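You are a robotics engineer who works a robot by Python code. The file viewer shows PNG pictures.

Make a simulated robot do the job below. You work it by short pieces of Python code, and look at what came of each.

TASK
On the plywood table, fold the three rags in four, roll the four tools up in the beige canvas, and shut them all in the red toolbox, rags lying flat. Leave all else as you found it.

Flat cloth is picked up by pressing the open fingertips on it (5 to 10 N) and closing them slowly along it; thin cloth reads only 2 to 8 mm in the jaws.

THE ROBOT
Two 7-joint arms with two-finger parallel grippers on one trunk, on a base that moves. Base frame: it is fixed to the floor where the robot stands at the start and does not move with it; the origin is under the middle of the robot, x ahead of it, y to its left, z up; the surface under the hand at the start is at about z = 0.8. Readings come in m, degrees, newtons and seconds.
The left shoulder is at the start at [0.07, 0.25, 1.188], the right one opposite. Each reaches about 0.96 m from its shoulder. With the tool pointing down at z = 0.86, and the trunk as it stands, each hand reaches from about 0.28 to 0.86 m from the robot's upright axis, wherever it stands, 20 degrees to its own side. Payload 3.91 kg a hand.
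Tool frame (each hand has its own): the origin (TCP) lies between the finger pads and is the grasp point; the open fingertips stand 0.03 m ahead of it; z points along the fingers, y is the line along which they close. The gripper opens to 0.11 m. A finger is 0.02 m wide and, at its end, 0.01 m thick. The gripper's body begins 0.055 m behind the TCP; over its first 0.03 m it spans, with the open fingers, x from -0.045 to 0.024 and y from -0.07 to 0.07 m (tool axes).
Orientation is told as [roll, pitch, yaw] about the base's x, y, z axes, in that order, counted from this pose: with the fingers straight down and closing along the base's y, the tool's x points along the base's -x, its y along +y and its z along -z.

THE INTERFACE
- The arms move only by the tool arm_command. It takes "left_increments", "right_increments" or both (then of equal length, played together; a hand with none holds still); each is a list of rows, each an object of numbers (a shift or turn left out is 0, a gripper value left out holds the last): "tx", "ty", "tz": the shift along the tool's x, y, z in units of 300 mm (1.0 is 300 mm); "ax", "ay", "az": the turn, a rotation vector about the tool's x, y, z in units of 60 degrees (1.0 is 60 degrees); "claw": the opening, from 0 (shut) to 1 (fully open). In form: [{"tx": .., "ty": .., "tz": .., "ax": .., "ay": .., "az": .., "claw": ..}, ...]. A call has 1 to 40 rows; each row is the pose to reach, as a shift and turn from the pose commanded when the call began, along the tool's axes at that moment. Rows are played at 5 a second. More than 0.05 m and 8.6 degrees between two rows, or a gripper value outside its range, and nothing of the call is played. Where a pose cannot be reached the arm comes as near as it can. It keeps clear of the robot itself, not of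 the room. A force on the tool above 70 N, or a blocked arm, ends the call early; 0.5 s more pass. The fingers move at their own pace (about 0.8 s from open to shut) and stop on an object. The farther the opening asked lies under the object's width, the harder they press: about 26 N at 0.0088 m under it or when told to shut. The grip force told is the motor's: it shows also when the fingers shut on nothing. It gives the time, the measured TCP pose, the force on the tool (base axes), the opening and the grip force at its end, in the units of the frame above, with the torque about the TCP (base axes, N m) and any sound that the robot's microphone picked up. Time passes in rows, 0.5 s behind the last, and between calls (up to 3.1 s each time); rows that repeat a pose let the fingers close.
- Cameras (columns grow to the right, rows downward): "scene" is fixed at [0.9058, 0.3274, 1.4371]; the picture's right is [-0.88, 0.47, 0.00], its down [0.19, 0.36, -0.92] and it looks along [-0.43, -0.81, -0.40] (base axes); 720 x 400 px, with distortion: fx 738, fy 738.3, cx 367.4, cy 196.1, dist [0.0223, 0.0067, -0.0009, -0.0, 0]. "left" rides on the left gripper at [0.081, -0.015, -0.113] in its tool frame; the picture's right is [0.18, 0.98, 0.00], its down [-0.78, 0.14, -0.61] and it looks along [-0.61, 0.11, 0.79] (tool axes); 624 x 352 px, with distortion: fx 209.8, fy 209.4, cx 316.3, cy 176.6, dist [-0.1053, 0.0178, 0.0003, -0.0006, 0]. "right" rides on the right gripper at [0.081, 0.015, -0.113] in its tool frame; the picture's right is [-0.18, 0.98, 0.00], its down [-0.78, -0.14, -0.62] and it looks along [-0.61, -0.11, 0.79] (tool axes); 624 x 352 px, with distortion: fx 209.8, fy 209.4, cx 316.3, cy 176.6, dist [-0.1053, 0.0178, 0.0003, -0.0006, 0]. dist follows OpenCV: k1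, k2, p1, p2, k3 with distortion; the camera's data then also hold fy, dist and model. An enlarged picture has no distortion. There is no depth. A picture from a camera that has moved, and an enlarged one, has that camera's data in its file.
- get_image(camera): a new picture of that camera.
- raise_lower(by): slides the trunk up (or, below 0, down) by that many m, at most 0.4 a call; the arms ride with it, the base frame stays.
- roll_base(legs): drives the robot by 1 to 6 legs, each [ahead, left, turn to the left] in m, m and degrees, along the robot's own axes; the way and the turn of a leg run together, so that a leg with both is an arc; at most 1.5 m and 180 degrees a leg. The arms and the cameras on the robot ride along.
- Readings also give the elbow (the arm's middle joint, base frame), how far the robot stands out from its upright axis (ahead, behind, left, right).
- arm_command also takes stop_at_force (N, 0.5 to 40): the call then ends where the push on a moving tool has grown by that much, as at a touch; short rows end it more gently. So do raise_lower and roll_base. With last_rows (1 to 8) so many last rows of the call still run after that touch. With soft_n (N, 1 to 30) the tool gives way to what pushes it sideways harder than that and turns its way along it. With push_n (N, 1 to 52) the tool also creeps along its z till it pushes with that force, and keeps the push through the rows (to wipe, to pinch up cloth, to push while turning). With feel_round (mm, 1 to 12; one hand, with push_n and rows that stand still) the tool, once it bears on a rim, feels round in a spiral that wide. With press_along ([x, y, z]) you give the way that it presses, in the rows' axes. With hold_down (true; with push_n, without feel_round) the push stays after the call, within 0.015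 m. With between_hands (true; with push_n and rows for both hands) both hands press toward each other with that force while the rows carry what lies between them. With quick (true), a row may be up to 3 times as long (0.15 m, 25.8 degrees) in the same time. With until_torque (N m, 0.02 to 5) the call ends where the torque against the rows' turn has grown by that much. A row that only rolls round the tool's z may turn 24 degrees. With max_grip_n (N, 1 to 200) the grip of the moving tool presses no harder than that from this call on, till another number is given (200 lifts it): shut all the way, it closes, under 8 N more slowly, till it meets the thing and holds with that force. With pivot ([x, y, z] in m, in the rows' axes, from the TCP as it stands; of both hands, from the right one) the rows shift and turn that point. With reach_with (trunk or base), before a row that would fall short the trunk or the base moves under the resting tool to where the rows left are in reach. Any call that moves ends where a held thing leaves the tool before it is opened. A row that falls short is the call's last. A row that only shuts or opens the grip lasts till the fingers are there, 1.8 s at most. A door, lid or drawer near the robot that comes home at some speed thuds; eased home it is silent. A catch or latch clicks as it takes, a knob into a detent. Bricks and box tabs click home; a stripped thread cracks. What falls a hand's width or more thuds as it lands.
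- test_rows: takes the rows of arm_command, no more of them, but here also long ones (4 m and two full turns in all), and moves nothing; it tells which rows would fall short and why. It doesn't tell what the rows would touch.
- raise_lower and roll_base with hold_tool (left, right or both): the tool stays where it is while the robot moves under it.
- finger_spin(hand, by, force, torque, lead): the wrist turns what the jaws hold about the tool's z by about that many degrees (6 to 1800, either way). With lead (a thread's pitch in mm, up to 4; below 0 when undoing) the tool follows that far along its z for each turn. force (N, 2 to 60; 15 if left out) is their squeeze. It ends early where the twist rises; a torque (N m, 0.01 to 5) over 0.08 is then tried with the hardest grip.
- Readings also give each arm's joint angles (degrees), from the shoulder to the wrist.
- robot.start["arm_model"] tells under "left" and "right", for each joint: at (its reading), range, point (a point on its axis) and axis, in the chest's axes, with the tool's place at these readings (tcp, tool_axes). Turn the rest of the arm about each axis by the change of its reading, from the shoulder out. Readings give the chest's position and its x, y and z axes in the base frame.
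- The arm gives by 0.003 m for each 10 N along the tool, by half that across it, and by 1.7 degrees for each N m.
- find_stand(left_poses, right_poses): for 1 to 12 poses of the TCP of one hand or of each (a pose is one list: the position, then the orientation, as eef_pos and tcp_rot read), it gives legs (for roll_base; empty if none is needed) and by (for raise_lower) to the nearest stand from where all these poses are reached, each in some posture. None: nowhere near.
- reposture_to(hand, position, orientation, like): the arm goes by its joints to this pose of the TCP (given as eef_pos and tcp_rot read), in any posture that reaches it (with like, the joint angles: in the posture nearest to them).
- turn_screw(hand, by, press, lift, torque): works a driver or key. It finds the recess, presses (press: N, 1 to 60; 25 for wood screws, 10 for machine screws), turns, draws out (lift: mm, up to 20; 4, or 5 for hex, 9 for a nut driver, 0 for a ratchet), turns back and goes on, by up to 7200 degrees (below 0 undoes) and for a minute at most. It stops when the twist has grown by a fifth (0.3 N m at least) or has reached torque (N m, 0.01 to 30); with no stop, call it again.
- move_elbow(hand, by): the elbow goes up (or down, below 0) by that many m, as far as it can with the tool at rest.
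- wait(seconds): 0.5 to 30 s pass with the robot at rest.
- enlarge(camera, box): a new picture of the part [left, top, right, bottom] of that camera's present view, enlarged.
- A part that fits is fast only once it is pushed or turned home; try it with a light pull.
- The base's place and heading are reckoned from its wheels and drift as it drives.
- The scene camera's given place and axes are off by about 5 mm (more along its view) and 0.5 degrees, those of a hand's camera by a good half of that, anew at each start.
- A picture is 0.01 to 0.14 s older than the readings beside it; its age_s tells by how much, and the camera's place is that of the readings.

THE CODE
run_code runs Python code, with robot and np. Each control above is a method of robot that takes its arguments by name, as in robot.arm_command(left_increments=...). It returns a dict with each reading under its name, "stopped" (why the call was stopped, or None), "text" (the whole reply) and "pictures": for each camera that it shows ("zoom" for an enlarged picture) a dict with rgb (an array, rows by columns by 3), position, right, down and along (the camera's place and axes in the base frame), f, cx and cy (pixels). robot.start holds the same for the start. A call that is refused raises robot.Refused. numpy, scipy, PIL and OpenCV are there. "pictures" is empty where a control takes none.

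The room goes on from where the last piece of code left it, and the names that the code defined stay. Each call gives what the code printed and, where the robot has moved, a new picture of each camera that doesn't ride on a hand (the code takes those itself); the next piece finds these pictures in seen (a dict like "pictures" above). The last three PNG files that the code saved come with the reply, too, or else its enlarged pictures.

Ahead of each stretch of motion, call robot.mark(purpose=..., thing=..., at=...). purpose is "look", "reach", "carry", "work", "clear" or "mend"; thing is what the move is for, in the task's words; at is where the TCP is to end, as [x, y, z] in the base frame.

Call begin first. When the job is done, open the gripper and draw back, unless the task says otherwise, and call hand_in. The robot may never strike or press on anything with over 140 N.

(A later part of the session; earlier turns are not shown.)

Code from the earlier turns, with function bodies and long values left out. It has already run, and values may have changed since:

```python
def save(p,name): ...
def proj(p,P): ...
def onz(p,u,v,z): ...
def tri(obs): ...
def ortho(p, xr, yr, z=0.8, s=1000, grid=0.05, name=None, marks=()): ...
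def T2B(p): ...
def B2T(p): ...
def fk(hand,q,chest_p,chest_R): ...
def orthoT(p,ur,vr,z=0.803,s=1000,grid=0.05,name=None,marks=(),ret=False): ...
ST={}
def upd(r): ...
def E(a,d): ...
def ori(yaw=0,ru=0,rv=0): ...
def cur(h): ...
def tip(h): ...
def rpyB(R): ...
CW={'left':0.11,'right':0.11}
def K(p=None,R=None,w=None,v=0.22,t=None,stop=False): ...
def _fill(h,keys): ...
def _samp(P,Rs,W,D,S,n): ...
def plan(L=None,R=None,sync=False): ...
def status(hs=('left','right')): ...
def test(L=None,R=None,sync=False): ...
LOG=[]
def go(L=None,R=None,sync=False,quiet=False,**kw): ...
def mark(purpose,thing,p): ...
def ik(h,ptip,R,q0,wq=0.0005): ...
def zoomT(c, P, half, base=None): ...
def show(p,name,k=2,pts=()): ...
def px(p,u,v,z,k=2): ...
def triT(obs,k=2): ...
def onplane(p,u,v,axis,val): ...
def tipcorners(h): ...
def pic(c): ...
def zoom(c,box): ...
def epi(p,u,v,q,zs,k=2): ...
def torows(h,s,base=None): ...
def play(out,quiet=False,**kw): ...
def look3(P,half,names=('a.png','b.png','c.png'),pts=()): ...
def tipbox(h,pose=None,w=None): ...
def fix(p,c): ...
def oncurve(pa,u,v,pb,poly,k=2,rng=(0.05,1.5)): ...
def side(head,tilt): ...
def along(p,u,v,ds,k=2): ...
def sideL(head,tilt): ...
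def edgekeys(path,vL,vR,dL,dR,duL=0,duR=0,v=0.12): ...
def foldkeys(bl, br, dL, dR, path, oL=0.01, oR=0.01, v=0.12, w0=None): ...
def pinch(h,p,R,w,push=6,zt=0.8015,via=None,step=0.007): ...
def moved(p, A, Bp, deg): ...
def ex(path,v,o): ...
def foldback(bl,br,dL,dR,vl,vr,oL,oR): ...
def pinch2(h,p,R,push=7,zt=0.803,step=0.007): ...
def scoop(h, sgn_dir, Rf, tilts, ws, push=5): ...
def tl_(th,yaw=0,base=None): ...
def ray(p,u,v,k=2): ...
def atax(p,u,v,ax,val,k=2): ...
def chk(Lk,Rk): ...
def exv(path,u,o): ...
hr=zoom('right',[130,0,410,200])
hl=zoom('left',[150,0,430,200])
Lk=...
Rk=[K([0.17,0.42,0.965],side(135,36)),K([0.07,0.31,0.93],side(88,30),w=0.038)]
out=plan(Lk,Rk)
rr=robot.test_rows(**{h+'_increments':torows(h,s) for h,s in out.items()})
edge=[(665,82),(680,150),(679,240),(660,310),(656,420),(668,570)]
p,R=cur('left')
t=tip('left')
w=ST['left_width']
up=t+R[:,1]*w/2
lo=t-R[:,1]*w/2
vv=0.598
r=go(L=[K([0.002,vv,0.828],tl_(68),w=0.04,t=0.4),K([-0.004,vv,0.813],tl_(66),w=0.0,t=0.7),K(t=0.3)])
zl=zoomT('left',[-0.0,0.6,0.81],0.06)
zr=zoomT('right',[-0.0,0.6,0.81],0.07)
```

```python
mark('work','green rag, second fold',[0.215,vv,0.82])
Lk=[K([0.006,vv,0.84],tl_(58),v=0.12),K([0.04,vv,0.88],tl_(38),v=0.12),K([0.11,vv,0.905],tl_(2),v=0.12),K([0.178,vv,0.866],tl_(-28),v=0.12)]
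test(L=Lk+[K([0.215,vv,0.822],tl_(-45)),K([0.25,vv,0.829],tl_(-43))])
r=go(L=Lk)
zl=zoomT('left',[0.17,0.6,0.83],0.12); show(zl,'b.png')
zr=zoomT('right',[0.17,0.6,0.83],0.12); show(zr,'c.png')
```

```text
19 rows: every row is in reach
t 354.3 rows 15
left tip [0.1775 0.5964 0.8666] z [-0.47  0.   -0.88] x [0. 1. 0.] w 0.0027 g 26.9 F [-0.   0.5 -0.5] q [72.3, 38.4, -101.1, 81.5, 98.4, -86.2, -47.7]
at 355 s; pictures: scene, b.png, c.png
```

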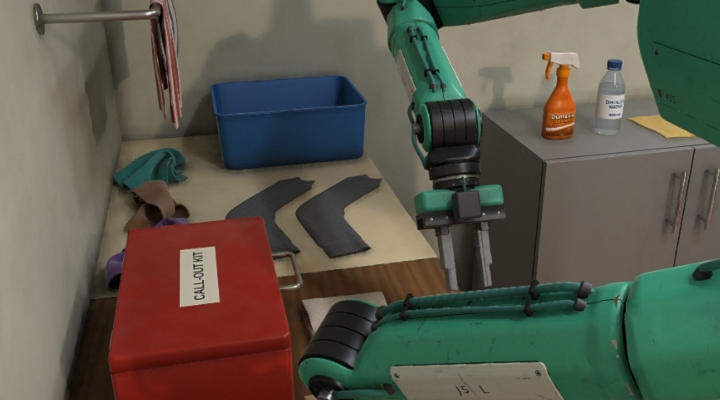

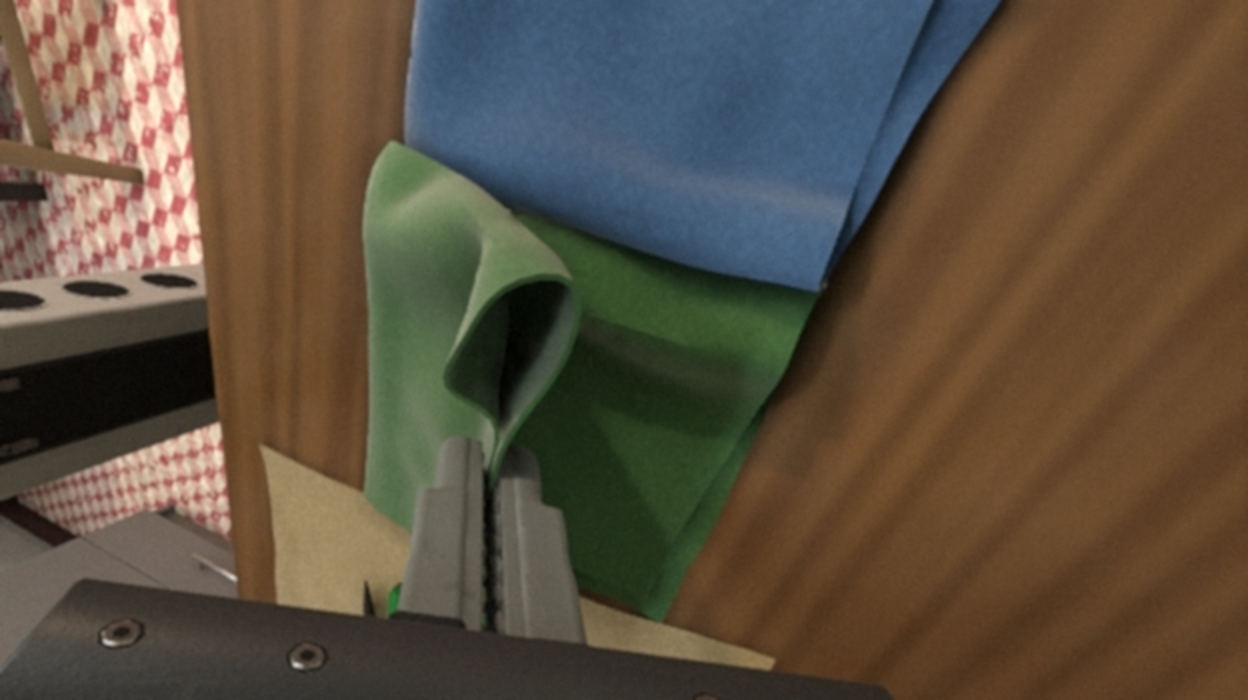

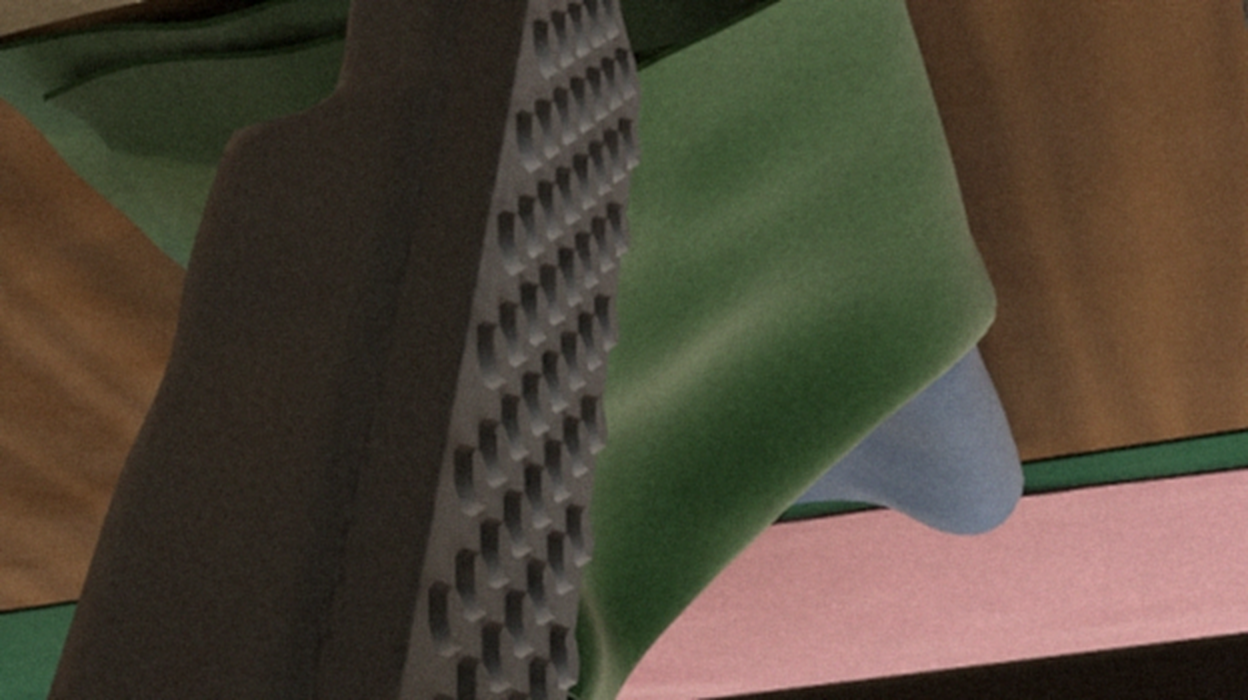

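```python
print(px(zl,662,620,0.802),px(zl,768,402,0.806),px(zl,818,295,0.81))
Lk=[K([0.202,vv,0.838],tl_(-40),v=0.1),K([0.216,vv,0.821],tl_(-45),v=0.08)]
r=go(L=Lk,quiet=True)
mark('clear','green rag',[0.27,vv,0.86])
Lk=[K([0.214,vv,0.827],None,w=0.034,t=0.6,stop=True),K([0.246,vv,0.829],tl_(-43),w=0.036,v=0.08),K([0.268,vv,0.865],tl_(-26),w=0.038,v=0.12)]
test(L=Lk);r=go(L=Lk)
zl=zoomT('left',[0.17,0.62,0.81],0.13); show(zl,'b.png')
zr=zoomT('right',[0.17,0.6,0.81],0.13); show(zr,'c.png')
```

```text
[0.2385 0.5297 0.802 ] [0.2378 0.6231 0.806 ] [0.237  0.6538 0.81  ]
9 rows: every row is in reach
t 358.5 rows 9
left tip [0.268  0.598  0.8652] z [-0.44 -0.   -0.9 ] x [ 0.  1. -0.] w 0.0377 g 0.1 F [-0.3  0.4 -0.5] q [73.6, 28.7, -100.9, 60.3, 100.5, -88.4, -59.1]
at 358 s; pictures: scene, b.png, c.png
```

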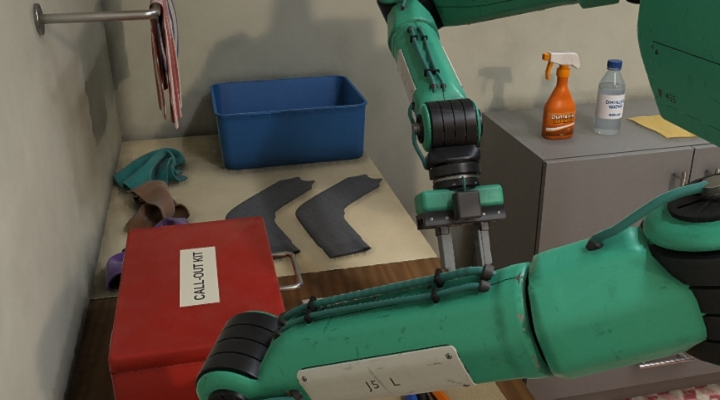

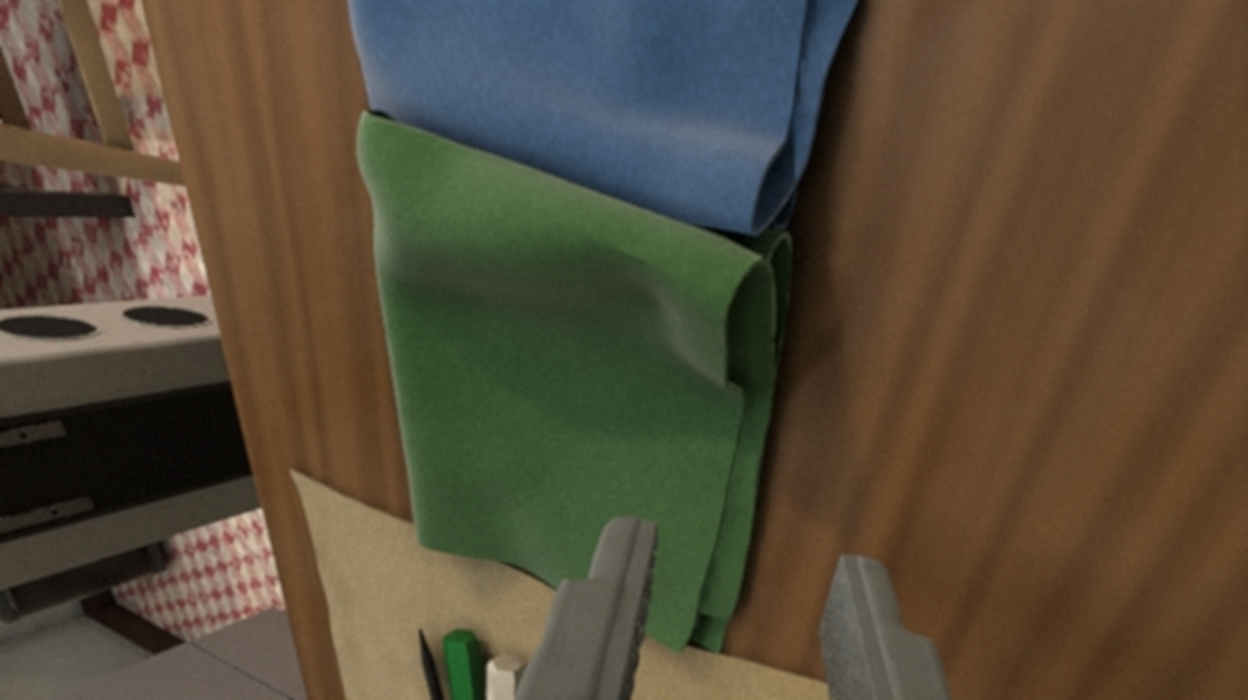

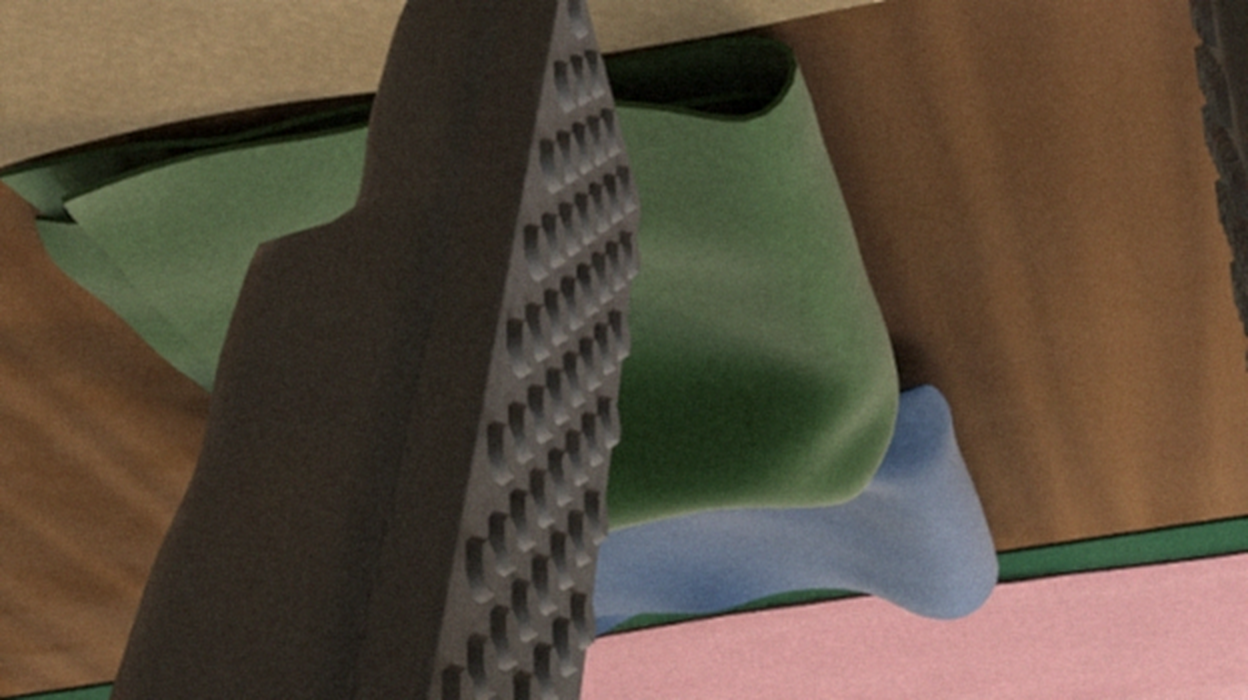

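```python
def RL(th,sp=4,yaw=0): return E('z',yaw)@E('y',-th)@ori(-90,-sp)
def RRr(th,sp=4,yaw=0): return E('z',yaw)@E('y',-th)@ori(90,sp)
vL,vR=0.483,0.347
mark('reach','beige canvas, near edge',[0.048,vL,0.803])
Lk=[K([0.21,0.56,0.895],RL(-12)),K([0.08,0.495,0.875],RL(2.5)),K([0.05,vL,0.845],RL(2.5),w=0.038,v=0.12)]
Rk=[K([0.05,vR,0.845],RRr(2.5),w=0.038,t=1.6)]
test(L=Lk,R=Rk)
# dry run of flap and strokes
def both(path): return [K([u,vL,z],RL(th)) for u,z,th in path],[K([u,vR,z],RRr(th)) for u,z,th in path]
a,b=both([(0.048,0.802,2.5),(0.0,0.82,10),(0.04,0.87,0),(0.09,0.875,-10),(0.14,0.812,-30),(0.11,0.805,25),(0.10,0.83,-58)])
test(L=Lk+a,R=Rk+b,sync=True)
go(L=Lk,R=Rk)
hl=pic('left');hr=pic('right')
zl=zoomT('left',[0.08,0.47,0.8],0.08); zr=zoomT('right',[0.08,0.36,0.8],0.08)
orthoT([hl,zl],(-0.02,0.31),(0.28,0.60),z=0.802,s=2400,name='a.png',grid=0.02)
orthoT([hr,zr],(-0.02,0.31),(0.24,0.56),z=0.802,s=2400,name='b.png',grid=0.02)
```

```text
9 rows: every row is in reach
Traceback (most recent call last):
  File "code134", line 11, in <module>
    test(L=Lk+a,R=Rk+b,sync=True)
    ~~~~^^^^^^^^^^^^^^^^^^^^^^^^^
  File "code8", line 59, in test
    out=plan(L,R,sync);n=len(next(iter(out.values())));idx=np.unique(np.linspace(0,n-1,min(n,40)).round().astype(int))
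  File "code8", line 37, in plan
    D=np.maximum(F['left'][3],F['right'][3]);F={h:f[:3]+(D,f[4]) for h,f in F.items()}
ValueError: operands could not be broadcast together with shapes (10,) (8,)
at 358 s; pictures: scene
```

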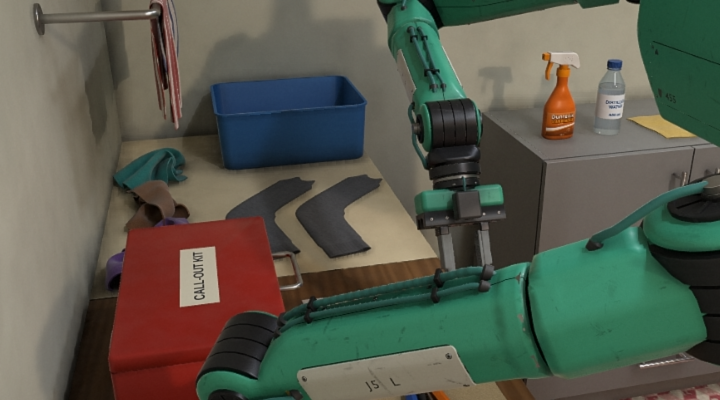

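```python
Rk=[K([0.065,0.32,0.905],RRr(1,21)),K([0.055,0.34,0.872],RRr(2,10)),K([0.05,vR,0.845],RRr(2.5),w=0.038,v=0.12)]
test(L=Lk+a,R=Rk+b,sync=True)
go(L=Lk,R=Rk,sync=True)
hl=pic('left');hr=pic('right')
zl=zoomT('left',[0.08,0.47,0.8],0.08); zr=zoomT('right',[0.08,0.36,0.8],0.08)
orthoT([hl,zl],(-0.02,0.31),(0.28,0.60),z=0.802,s=2400,name='a.png',grid=0.02)
orthoT([hr,zr],(-0.02,0.31),(0.24,0.56),z=0.802,s=2400,name='b.png',grid=0.02)
```

```text
46 rows: every row is in reach
t 360.8 rows 9
left tip [0.0488 0.4834 0.845 ] z [ 0.03 -0.07 -1.  ] x [ 0.    1.   -0.07] w 0.0377 g 0.1 F [ 0.3 -0.1  0. ] q [67.9, 40.7, -109.3, 120.6, 54.5, -67.7, -0.4]
right tip [0.0503 0.3477 0.8454] z [ 0.05  0.07 -1.  ] x [ 0.01 -1.   -0.07] w 0.0355 g 0.0 F [-0.1 -0.3  0. ] q [71.6, 18.9, -112.1, 111.4, 58.5, -68.6, 11.0]
at 361 s; pictures: scene, a.png, b.png
```

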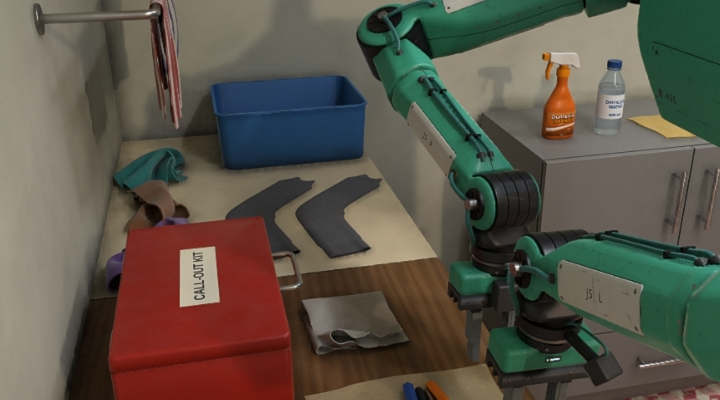

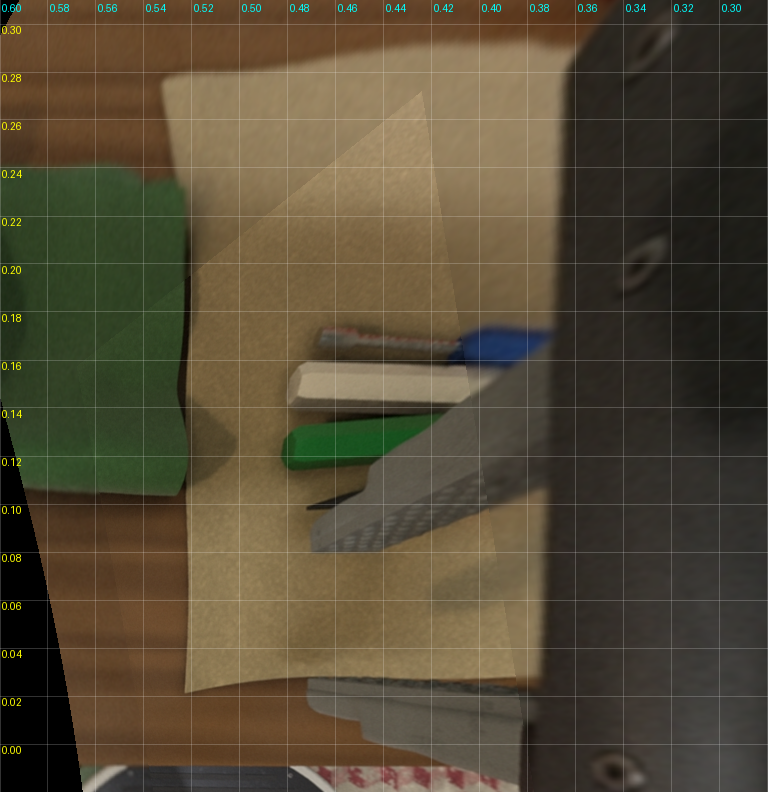

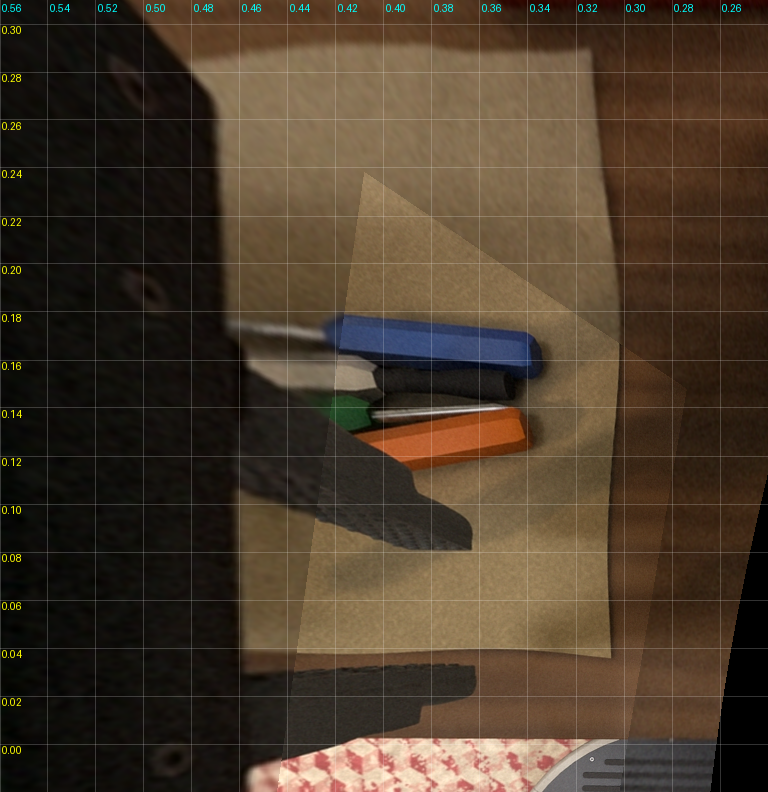

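```python
Lk=[K([0.041,vL,0.812],RL(2.5,2),w=0.038,v=0.12)];Rk=[K([0.054,vR,0.812],RRr(2.5,2),w=0.038,v=0.12)]
go(L=Lk,R=Rk,sync=True,quiet=True)
r=go(L=[K([0.041,vL,0.7975],t=0.8)],R=[K([0.054,vR,0.7975],t=0.8)],sync=True,stop_at_force=2.5)
ws=[0.038]*4+[0.031,0.024,0.017,0,0]
rows=[dict(claw=float(x/0.11)) for x in ws]
r=upd(robot.arm_command(left_increments=rows,right_increments=rows,push_n=5));LOG.append(r['text']);CW['left']=CW['right']=0.0
print(r['stopped']);status()
zl=zoom('left',[240,60,400,190]);show(zl,'a.png');zr=zoom('right',[240,60,400,190]);show(zr,'b.png')
```

```text
STOPPED: stopped in row 4 (left hand): the force on the tool changed by as much as was asked; the commanded pose now lies on the row's line, as far along as th
t 363.2 rows 4
left tip [0.0412 0.4831 0.803 ] z [ 0.05 -0.03 -1.  ] x [ 0.    1.   -0.03] w 0.0377 g 0.0 F [ 0.1 -0.1  0.2] q [63.8, 38.1, -111.1, 116.7, 49.3, -67.3, 1.4]
right tip [0.0538 0.3478 0.8025] z [ 0.05  0.03 -1.  ] x [ 0.   -1.   -0.03] w 0.0355 g 0.1 F [ 0.1 -0.2  0.5] q [68.7, 16.5, -114.6, 105.5, 56.7, -66.9, 10.2]
None
left tip [0.0417 0.4832 0.8025] z [ 0.05 -0.03 -1.  ] x [-0.    1.   -0.03] w 0.0025 g 22.0 F [-0.4  0.6  5.5] q [63.7, 38.2, -110.9, 116.6, 49.3, -67.2, 1.4]
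right tip [0.055  0.348  0.8009] z [ 0.05  0.03 -1.  ] x [ 0.   -1.   -0.03] w 0.0067 g 11.1 F [ 0.1 -0.5  4.5] q [68.5, 16.5, -114.5, 105.1, 56.7, -66.7, 9.8]
at 375 s; pictures: scene, a.png, b.png
```

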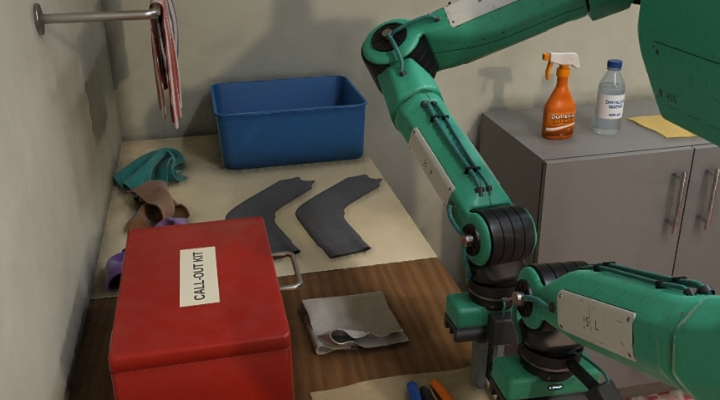

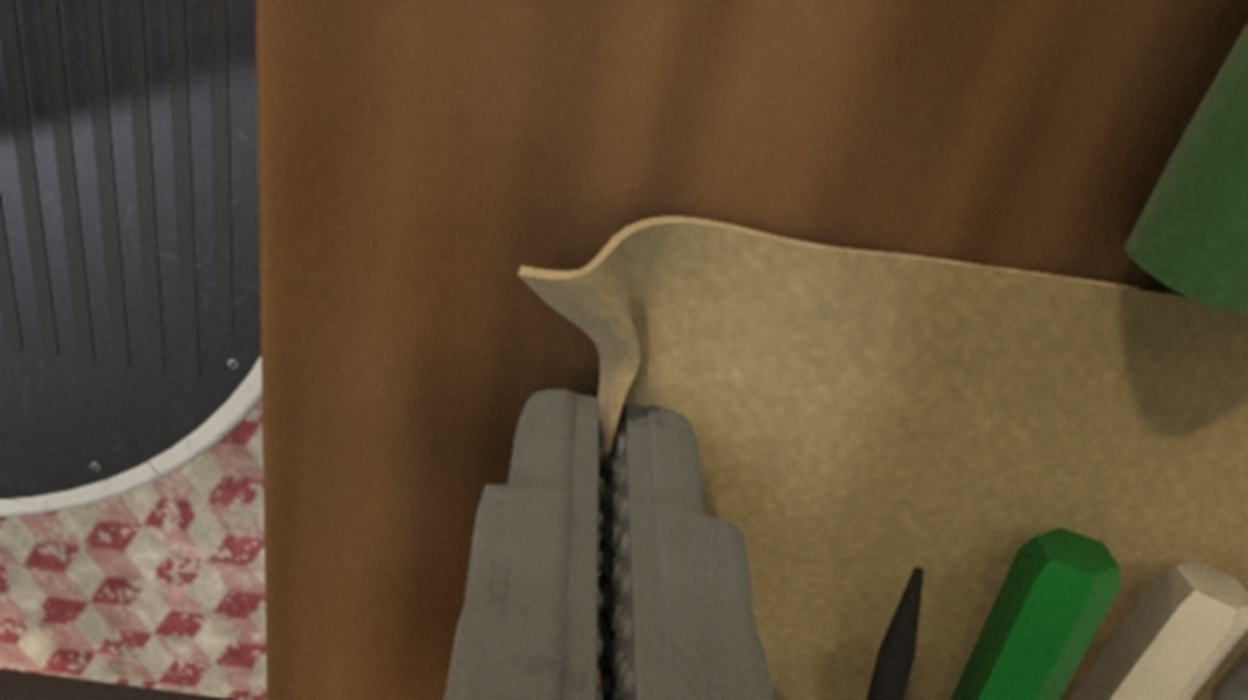

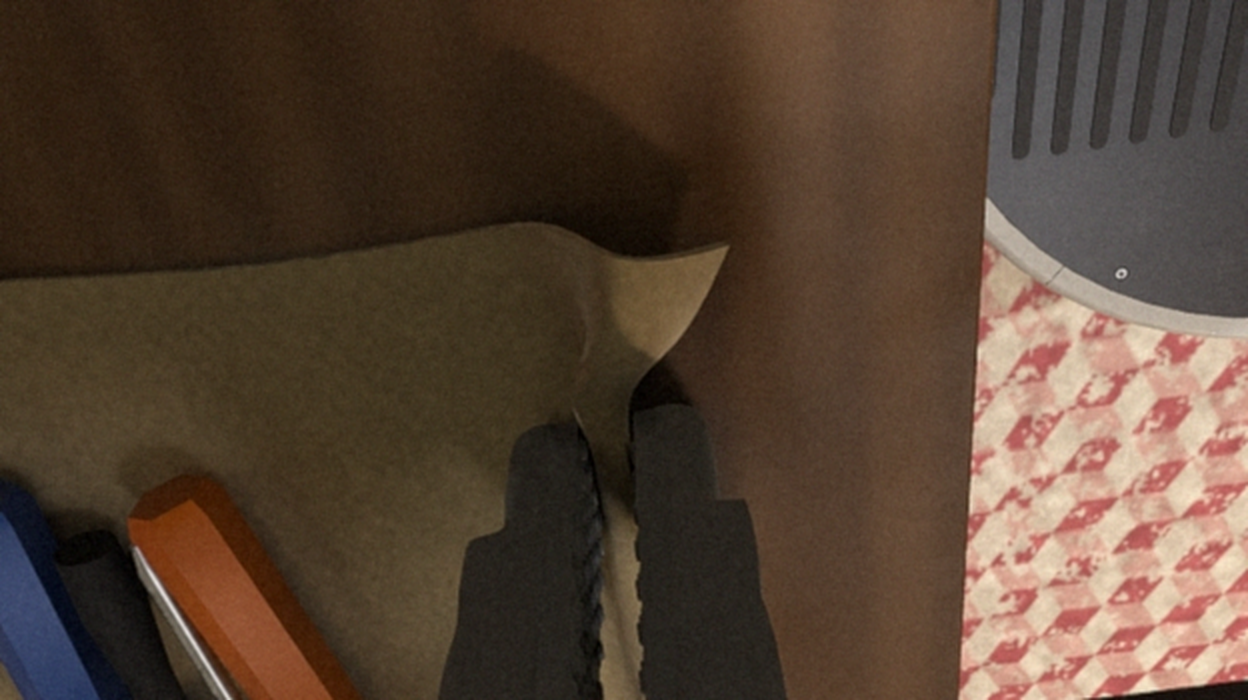

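```python
def bothm(path,v=0.08,sp=3): return [K([u-0.006,vL,z+0.0008],RL(th,sp),v=v) for u,z,th in path],[K([u+0.006,vR,z-0.0008],RRr(th,sp),v=v) for u,z,th in path]
mark('work','beige canvas, flap over the tools',[0.0,vL,0.82])
go(L=[K(tip('left')+[0,0,0.004],w=0.0,t=0.4),K(t=0.2)],R=[K(tip('right')+[0,0,0.004],w=0.0,t=0.4),K(t=0.2)],sync=True)
assert ST['right_finger_force']>15 and ST['right_width']>0.0015
a,b=bothm([(0.03,0.812,6),(0.005,0.82,10)])
go(L=a,R=b,sync=True)
hl=pic('left');hr=pic('right')
zl=zoom('left',[220,20,480,200]);show(zl,'a.png');zr=zoom('right',[160,20,420,200]);show(zr,'b.png')
```

```text
t 375.7 rows 3
left tip [0.0412 0.4838 0.8048] z [ 0.05 -0.03 -1.  ] x [-0.    1.   -0.03] w 0.0022 g 21.8 F [ 0.1 -0.2  0. ] q [63.8, 38.4, -110.8, 117.0, 49.5, -67.3, 1.3]
right tip [0.0541 0.3475 0.8026] z [ 0.04  0.03 -1.  ] x [ 0.   -1.   -0.03] w 0.0067 g 11.3 F [0.  0.2 0.4] q [68.6, 16.6, -114.4, 105.5, 56.8, -66.9, 9.9]
Traceback (most recent call last):
  File "code137", line 4, in <module>
    assert ST['right_finger_force']>15 and ST['right_width']>0.0015
           ^^^^^^^^^^^^^^^^^^^^^^^^^^^^^^^^^^^^^^^^^^^^^^^^^^^^^^^^
AssertionError
at 376 s; pictures: scene
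```

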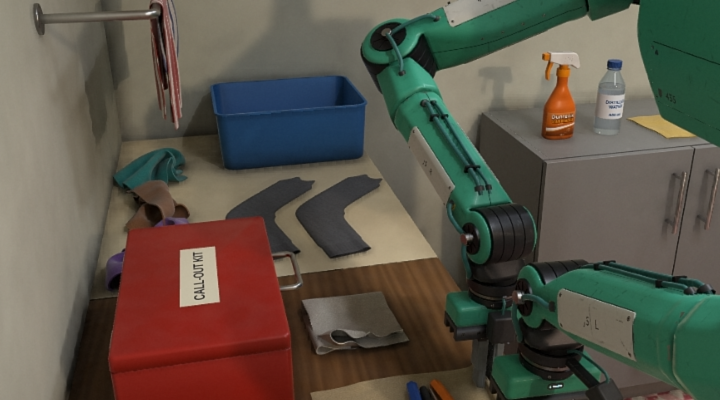

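```python
a,b=bothm([(0.032,0.813,6),(0.005,0.822,10)])
go(L=a,R=b,sync=True)
hl=pic('left');hr=pic('right')
zl=zoom('left',[220,20,480,200]);show(zl,'a.png');zr=zoom('right',[160,20,420,200]);im=(255*(zr['rgb']/255.)**0.6).astype(np.uint8);show(dict(zr,rgb=im),'b.png')
```

```text
t 377.0 rows 4
left tip [-0.0005  0.4825  0.8227] z [ 0.17 -0.05 -0.98] x [ 0.01  1.   -0.05] w 0.0022 g 21.8 F [ 0.4 -0.3  0. ] q [60.5, 40.4, -112.6, 127.0, 34.2, -72.7, 11.2]
right tip [0.011  0.3474 0.8215] z [ 0.18  0.05 -0.98] x [ 0.01 -1.   -0.05] w 0.0067 g 10.9 F [ 0.3 -0.2  0.3] q [67.0, 16.7, -116.3, 115.9, 43.1, -73.7, 22.7]
at 377 s; pictures: scene, a.png, b.png
```

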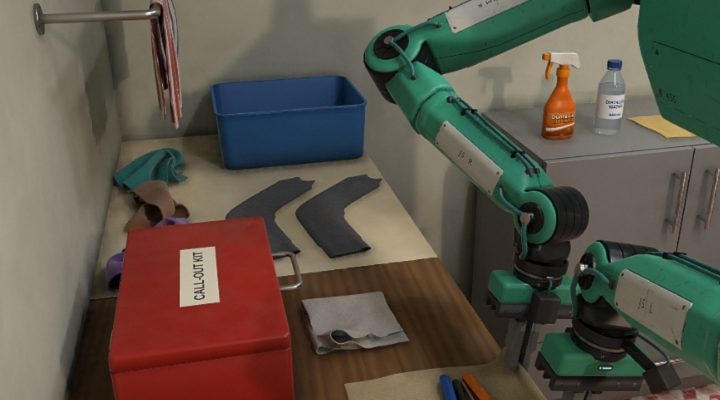

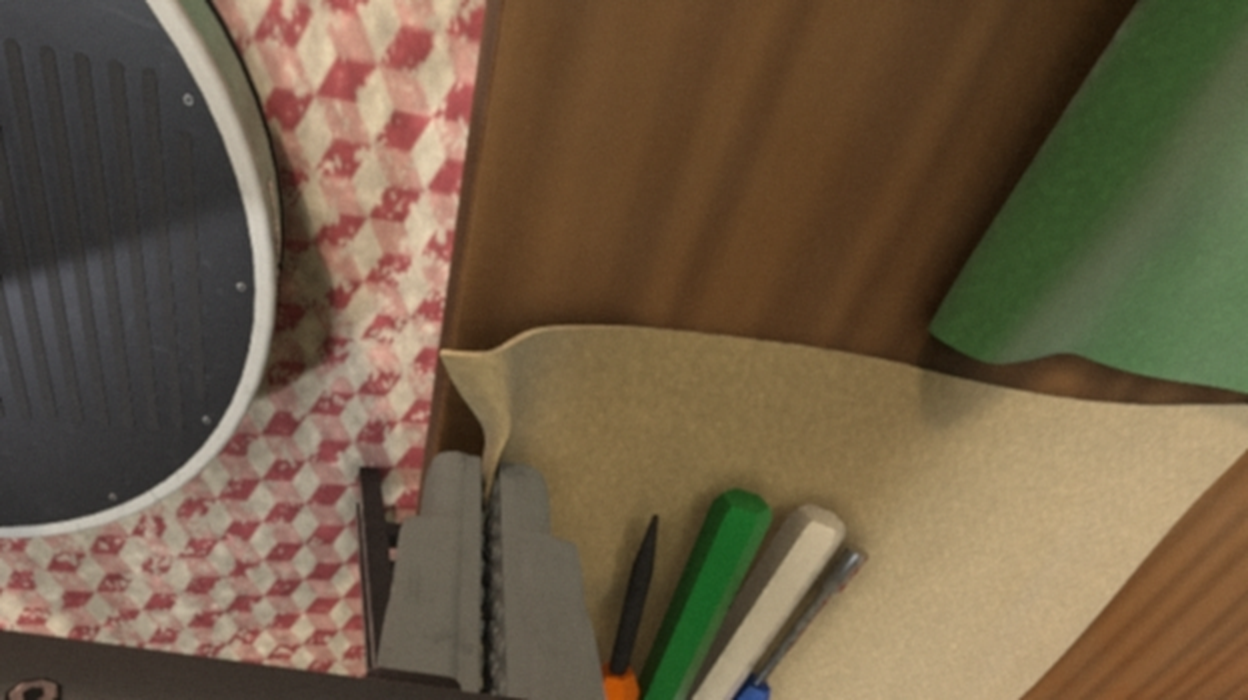

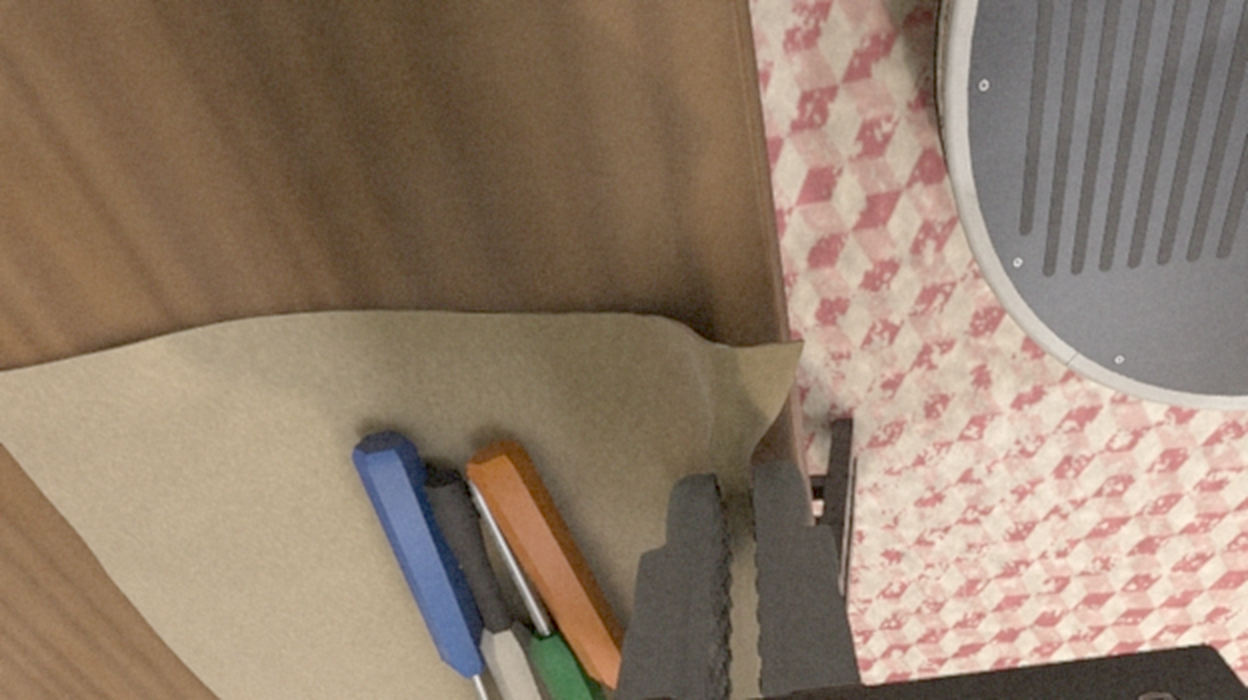

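```python
print('L',[px(zl,*q).round(3) for q in [(655,517,0.806),(733,492,0.81),(812,508,0.81),(860,552,0.805),(1100,610,0.802)]])
print('R',[px(zr,*q).round(3) for q in [(380,440,0.81),(445,478,0.808),(500,450,0.81),(120,585,0.802)]])
a,b=bothm([(0.022,0.841,6),(0.05,0.86,0),(0.078,0.868,-6)],v=0.06)
go(L=a,R=b,sync=True)
zl=zoom('left',[220,20,480,200]);show(zl,'a.png');zr=zoom('right',[160,20,420,200]);im=(255*(zr['rgb']/255.)**0.6).astype(np.uint8);show(dict(zr,rgb=im),'b.png')
```

```text
L [array([0.051, 0.472, 0.806]), array([0.068, 0.484, 0.81 ]), array([0.093, 0.48 , 0.81 ]), array([0.122, 0.463, 0.805]), array([0.24 , 0.442, 0.802])]
R [array([0.103, 0.328, 0.81 ]), array([0.092, 0.341, 0.808]), array([0.072, 0.334, 0.81 ]), array([0.239, 0.375, 0.802])]
t 379.6 rows 10
left tip [0.0716 0.4826 0.8694] z [-0.1  -0.05 -0.99] x [-0.    1.   -0.05] w 0.0022 g 21.8 F [-0.1  0.1 -0.3] q [70.8, 39.6, -105.3, 115.4, 69.7, -70.5, -9.6]
right tip [0.0846 0.347  0.8674] z [-0.1   0.05 -0.99] x [-0.01 -1.   -0.05] w 0.0065 g 11.0 F [ 0.  -0.1  0. ] q [73.9, 19.1, -107.6, 103.9, 74.9, -69.3, -1.8]
at 380 s; pictures: scene, a.png, b.png
```

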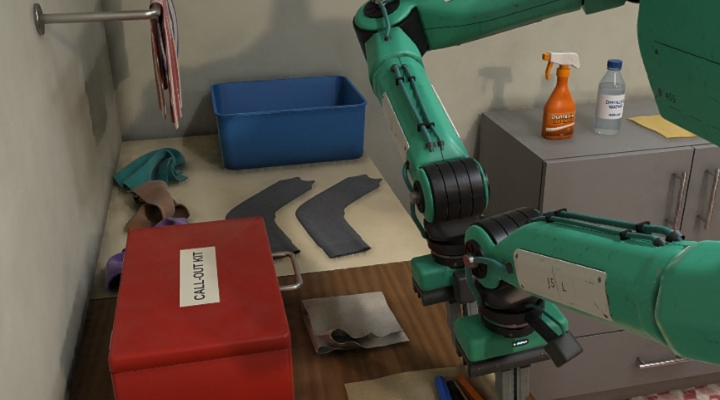

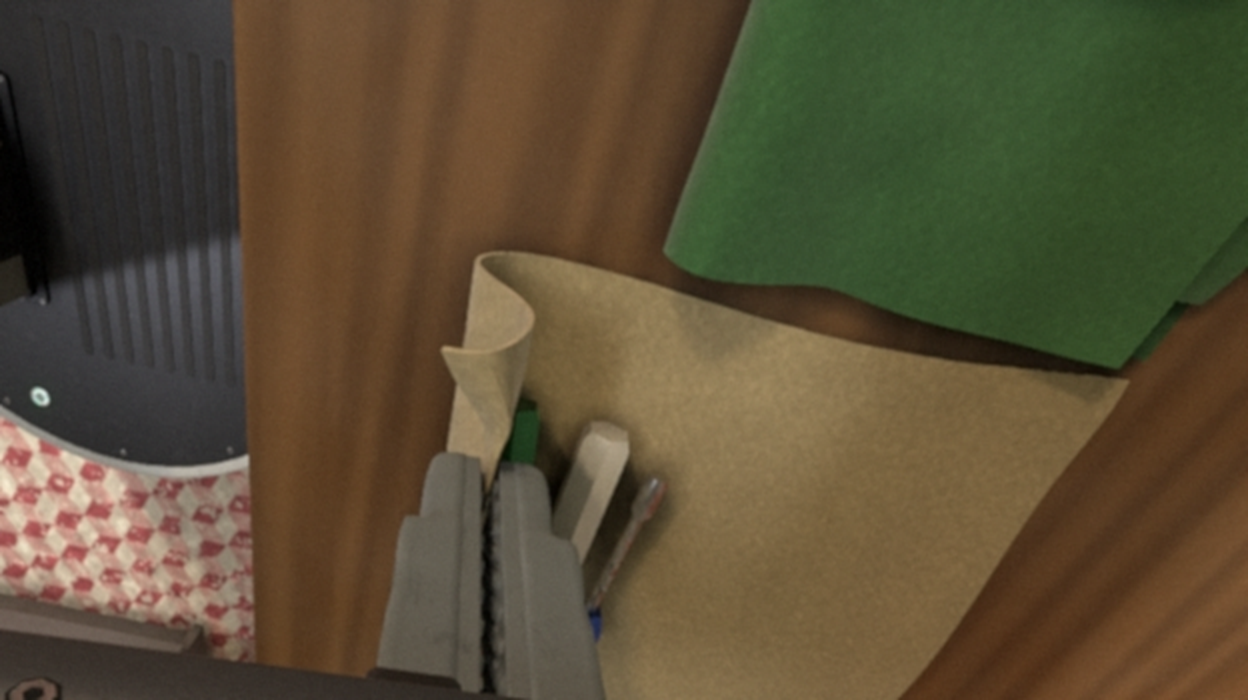

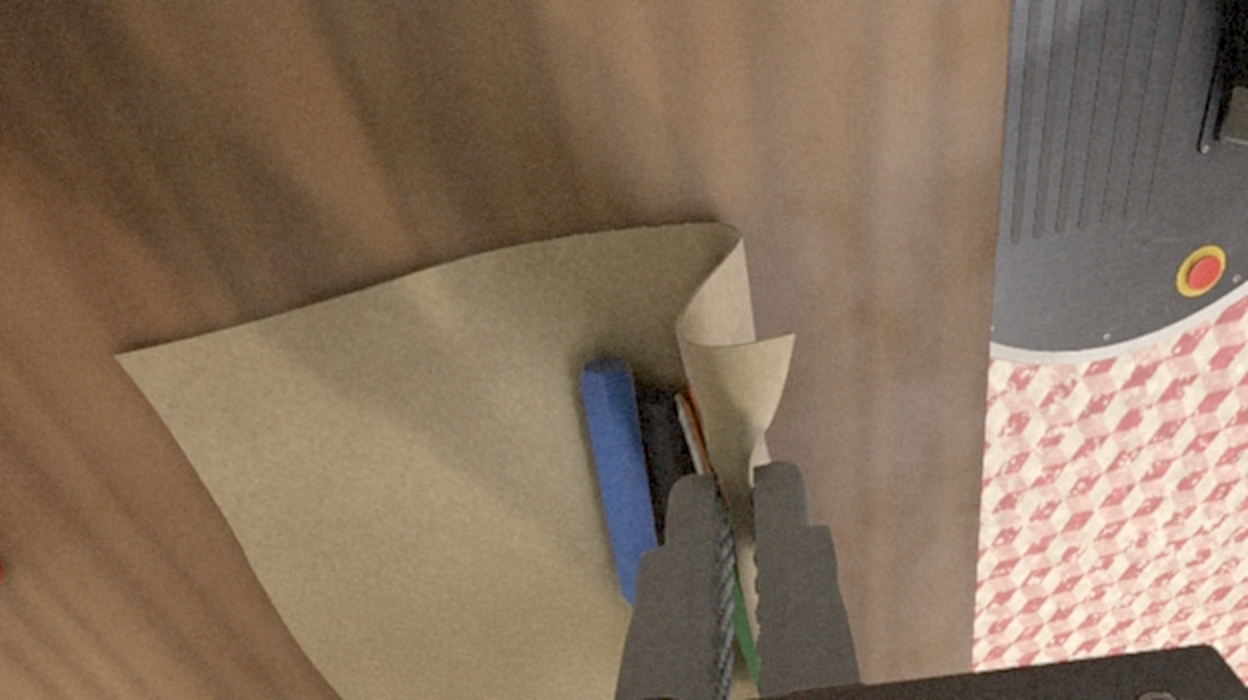

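```python
print('L',[px(zl,*q).round(3) for q in [(478,262,0.81),(448,450,0.81),(527,402,0.81),(607,430,0.81),(657,483,0.805),(597,620,0.81),(1128,380,0.802)]])
print('R',[px(zr,*q).round(3) for q in [(742,238,0.808),(605,365,0.81),(582,375,0.81),(622,595,0.81),(682,395,0.815),(116,355,0.802)]])
hs=zoom('scene',[380,330,540,400]);show(hs,'a.png')
zl2=zoomT('left',[0.09,0.46,0.81],0.05);show(zl2,'b.png')
zr2=zoomT('right',[0.1,0.36,0.81],0.05);im=(255*(zr2['rgb']/255.)**0.6).astype(np.uint8);show(dict(zr2,rgb=im),'c.png')
```

```text
L [array([0.057, 0.517, 0.81 ]), array([0.057, 0.462, 0.81 ]), array([0.078, 0.483, 0.81 ]), array([0.102, 0.48 , 0.81 ]), array([0.123, 0.464, 0.805]), array([0.12 , 0.409, 0.81 ]), array([0.235, 0.522, 0.802])]
R [array([0.07 , 0.307, 0.808]), array([0.112, 0.33 , 0.81 ]), array([0.119, 0.331, 0.81 ]), array([0.129, 0.407, 0.81 ]), array([0.094, 0.34 , 0.815]), array([0.235, 0.302, 0.802])]
at 380 s; pictures: a.png, b.png, c.png
```

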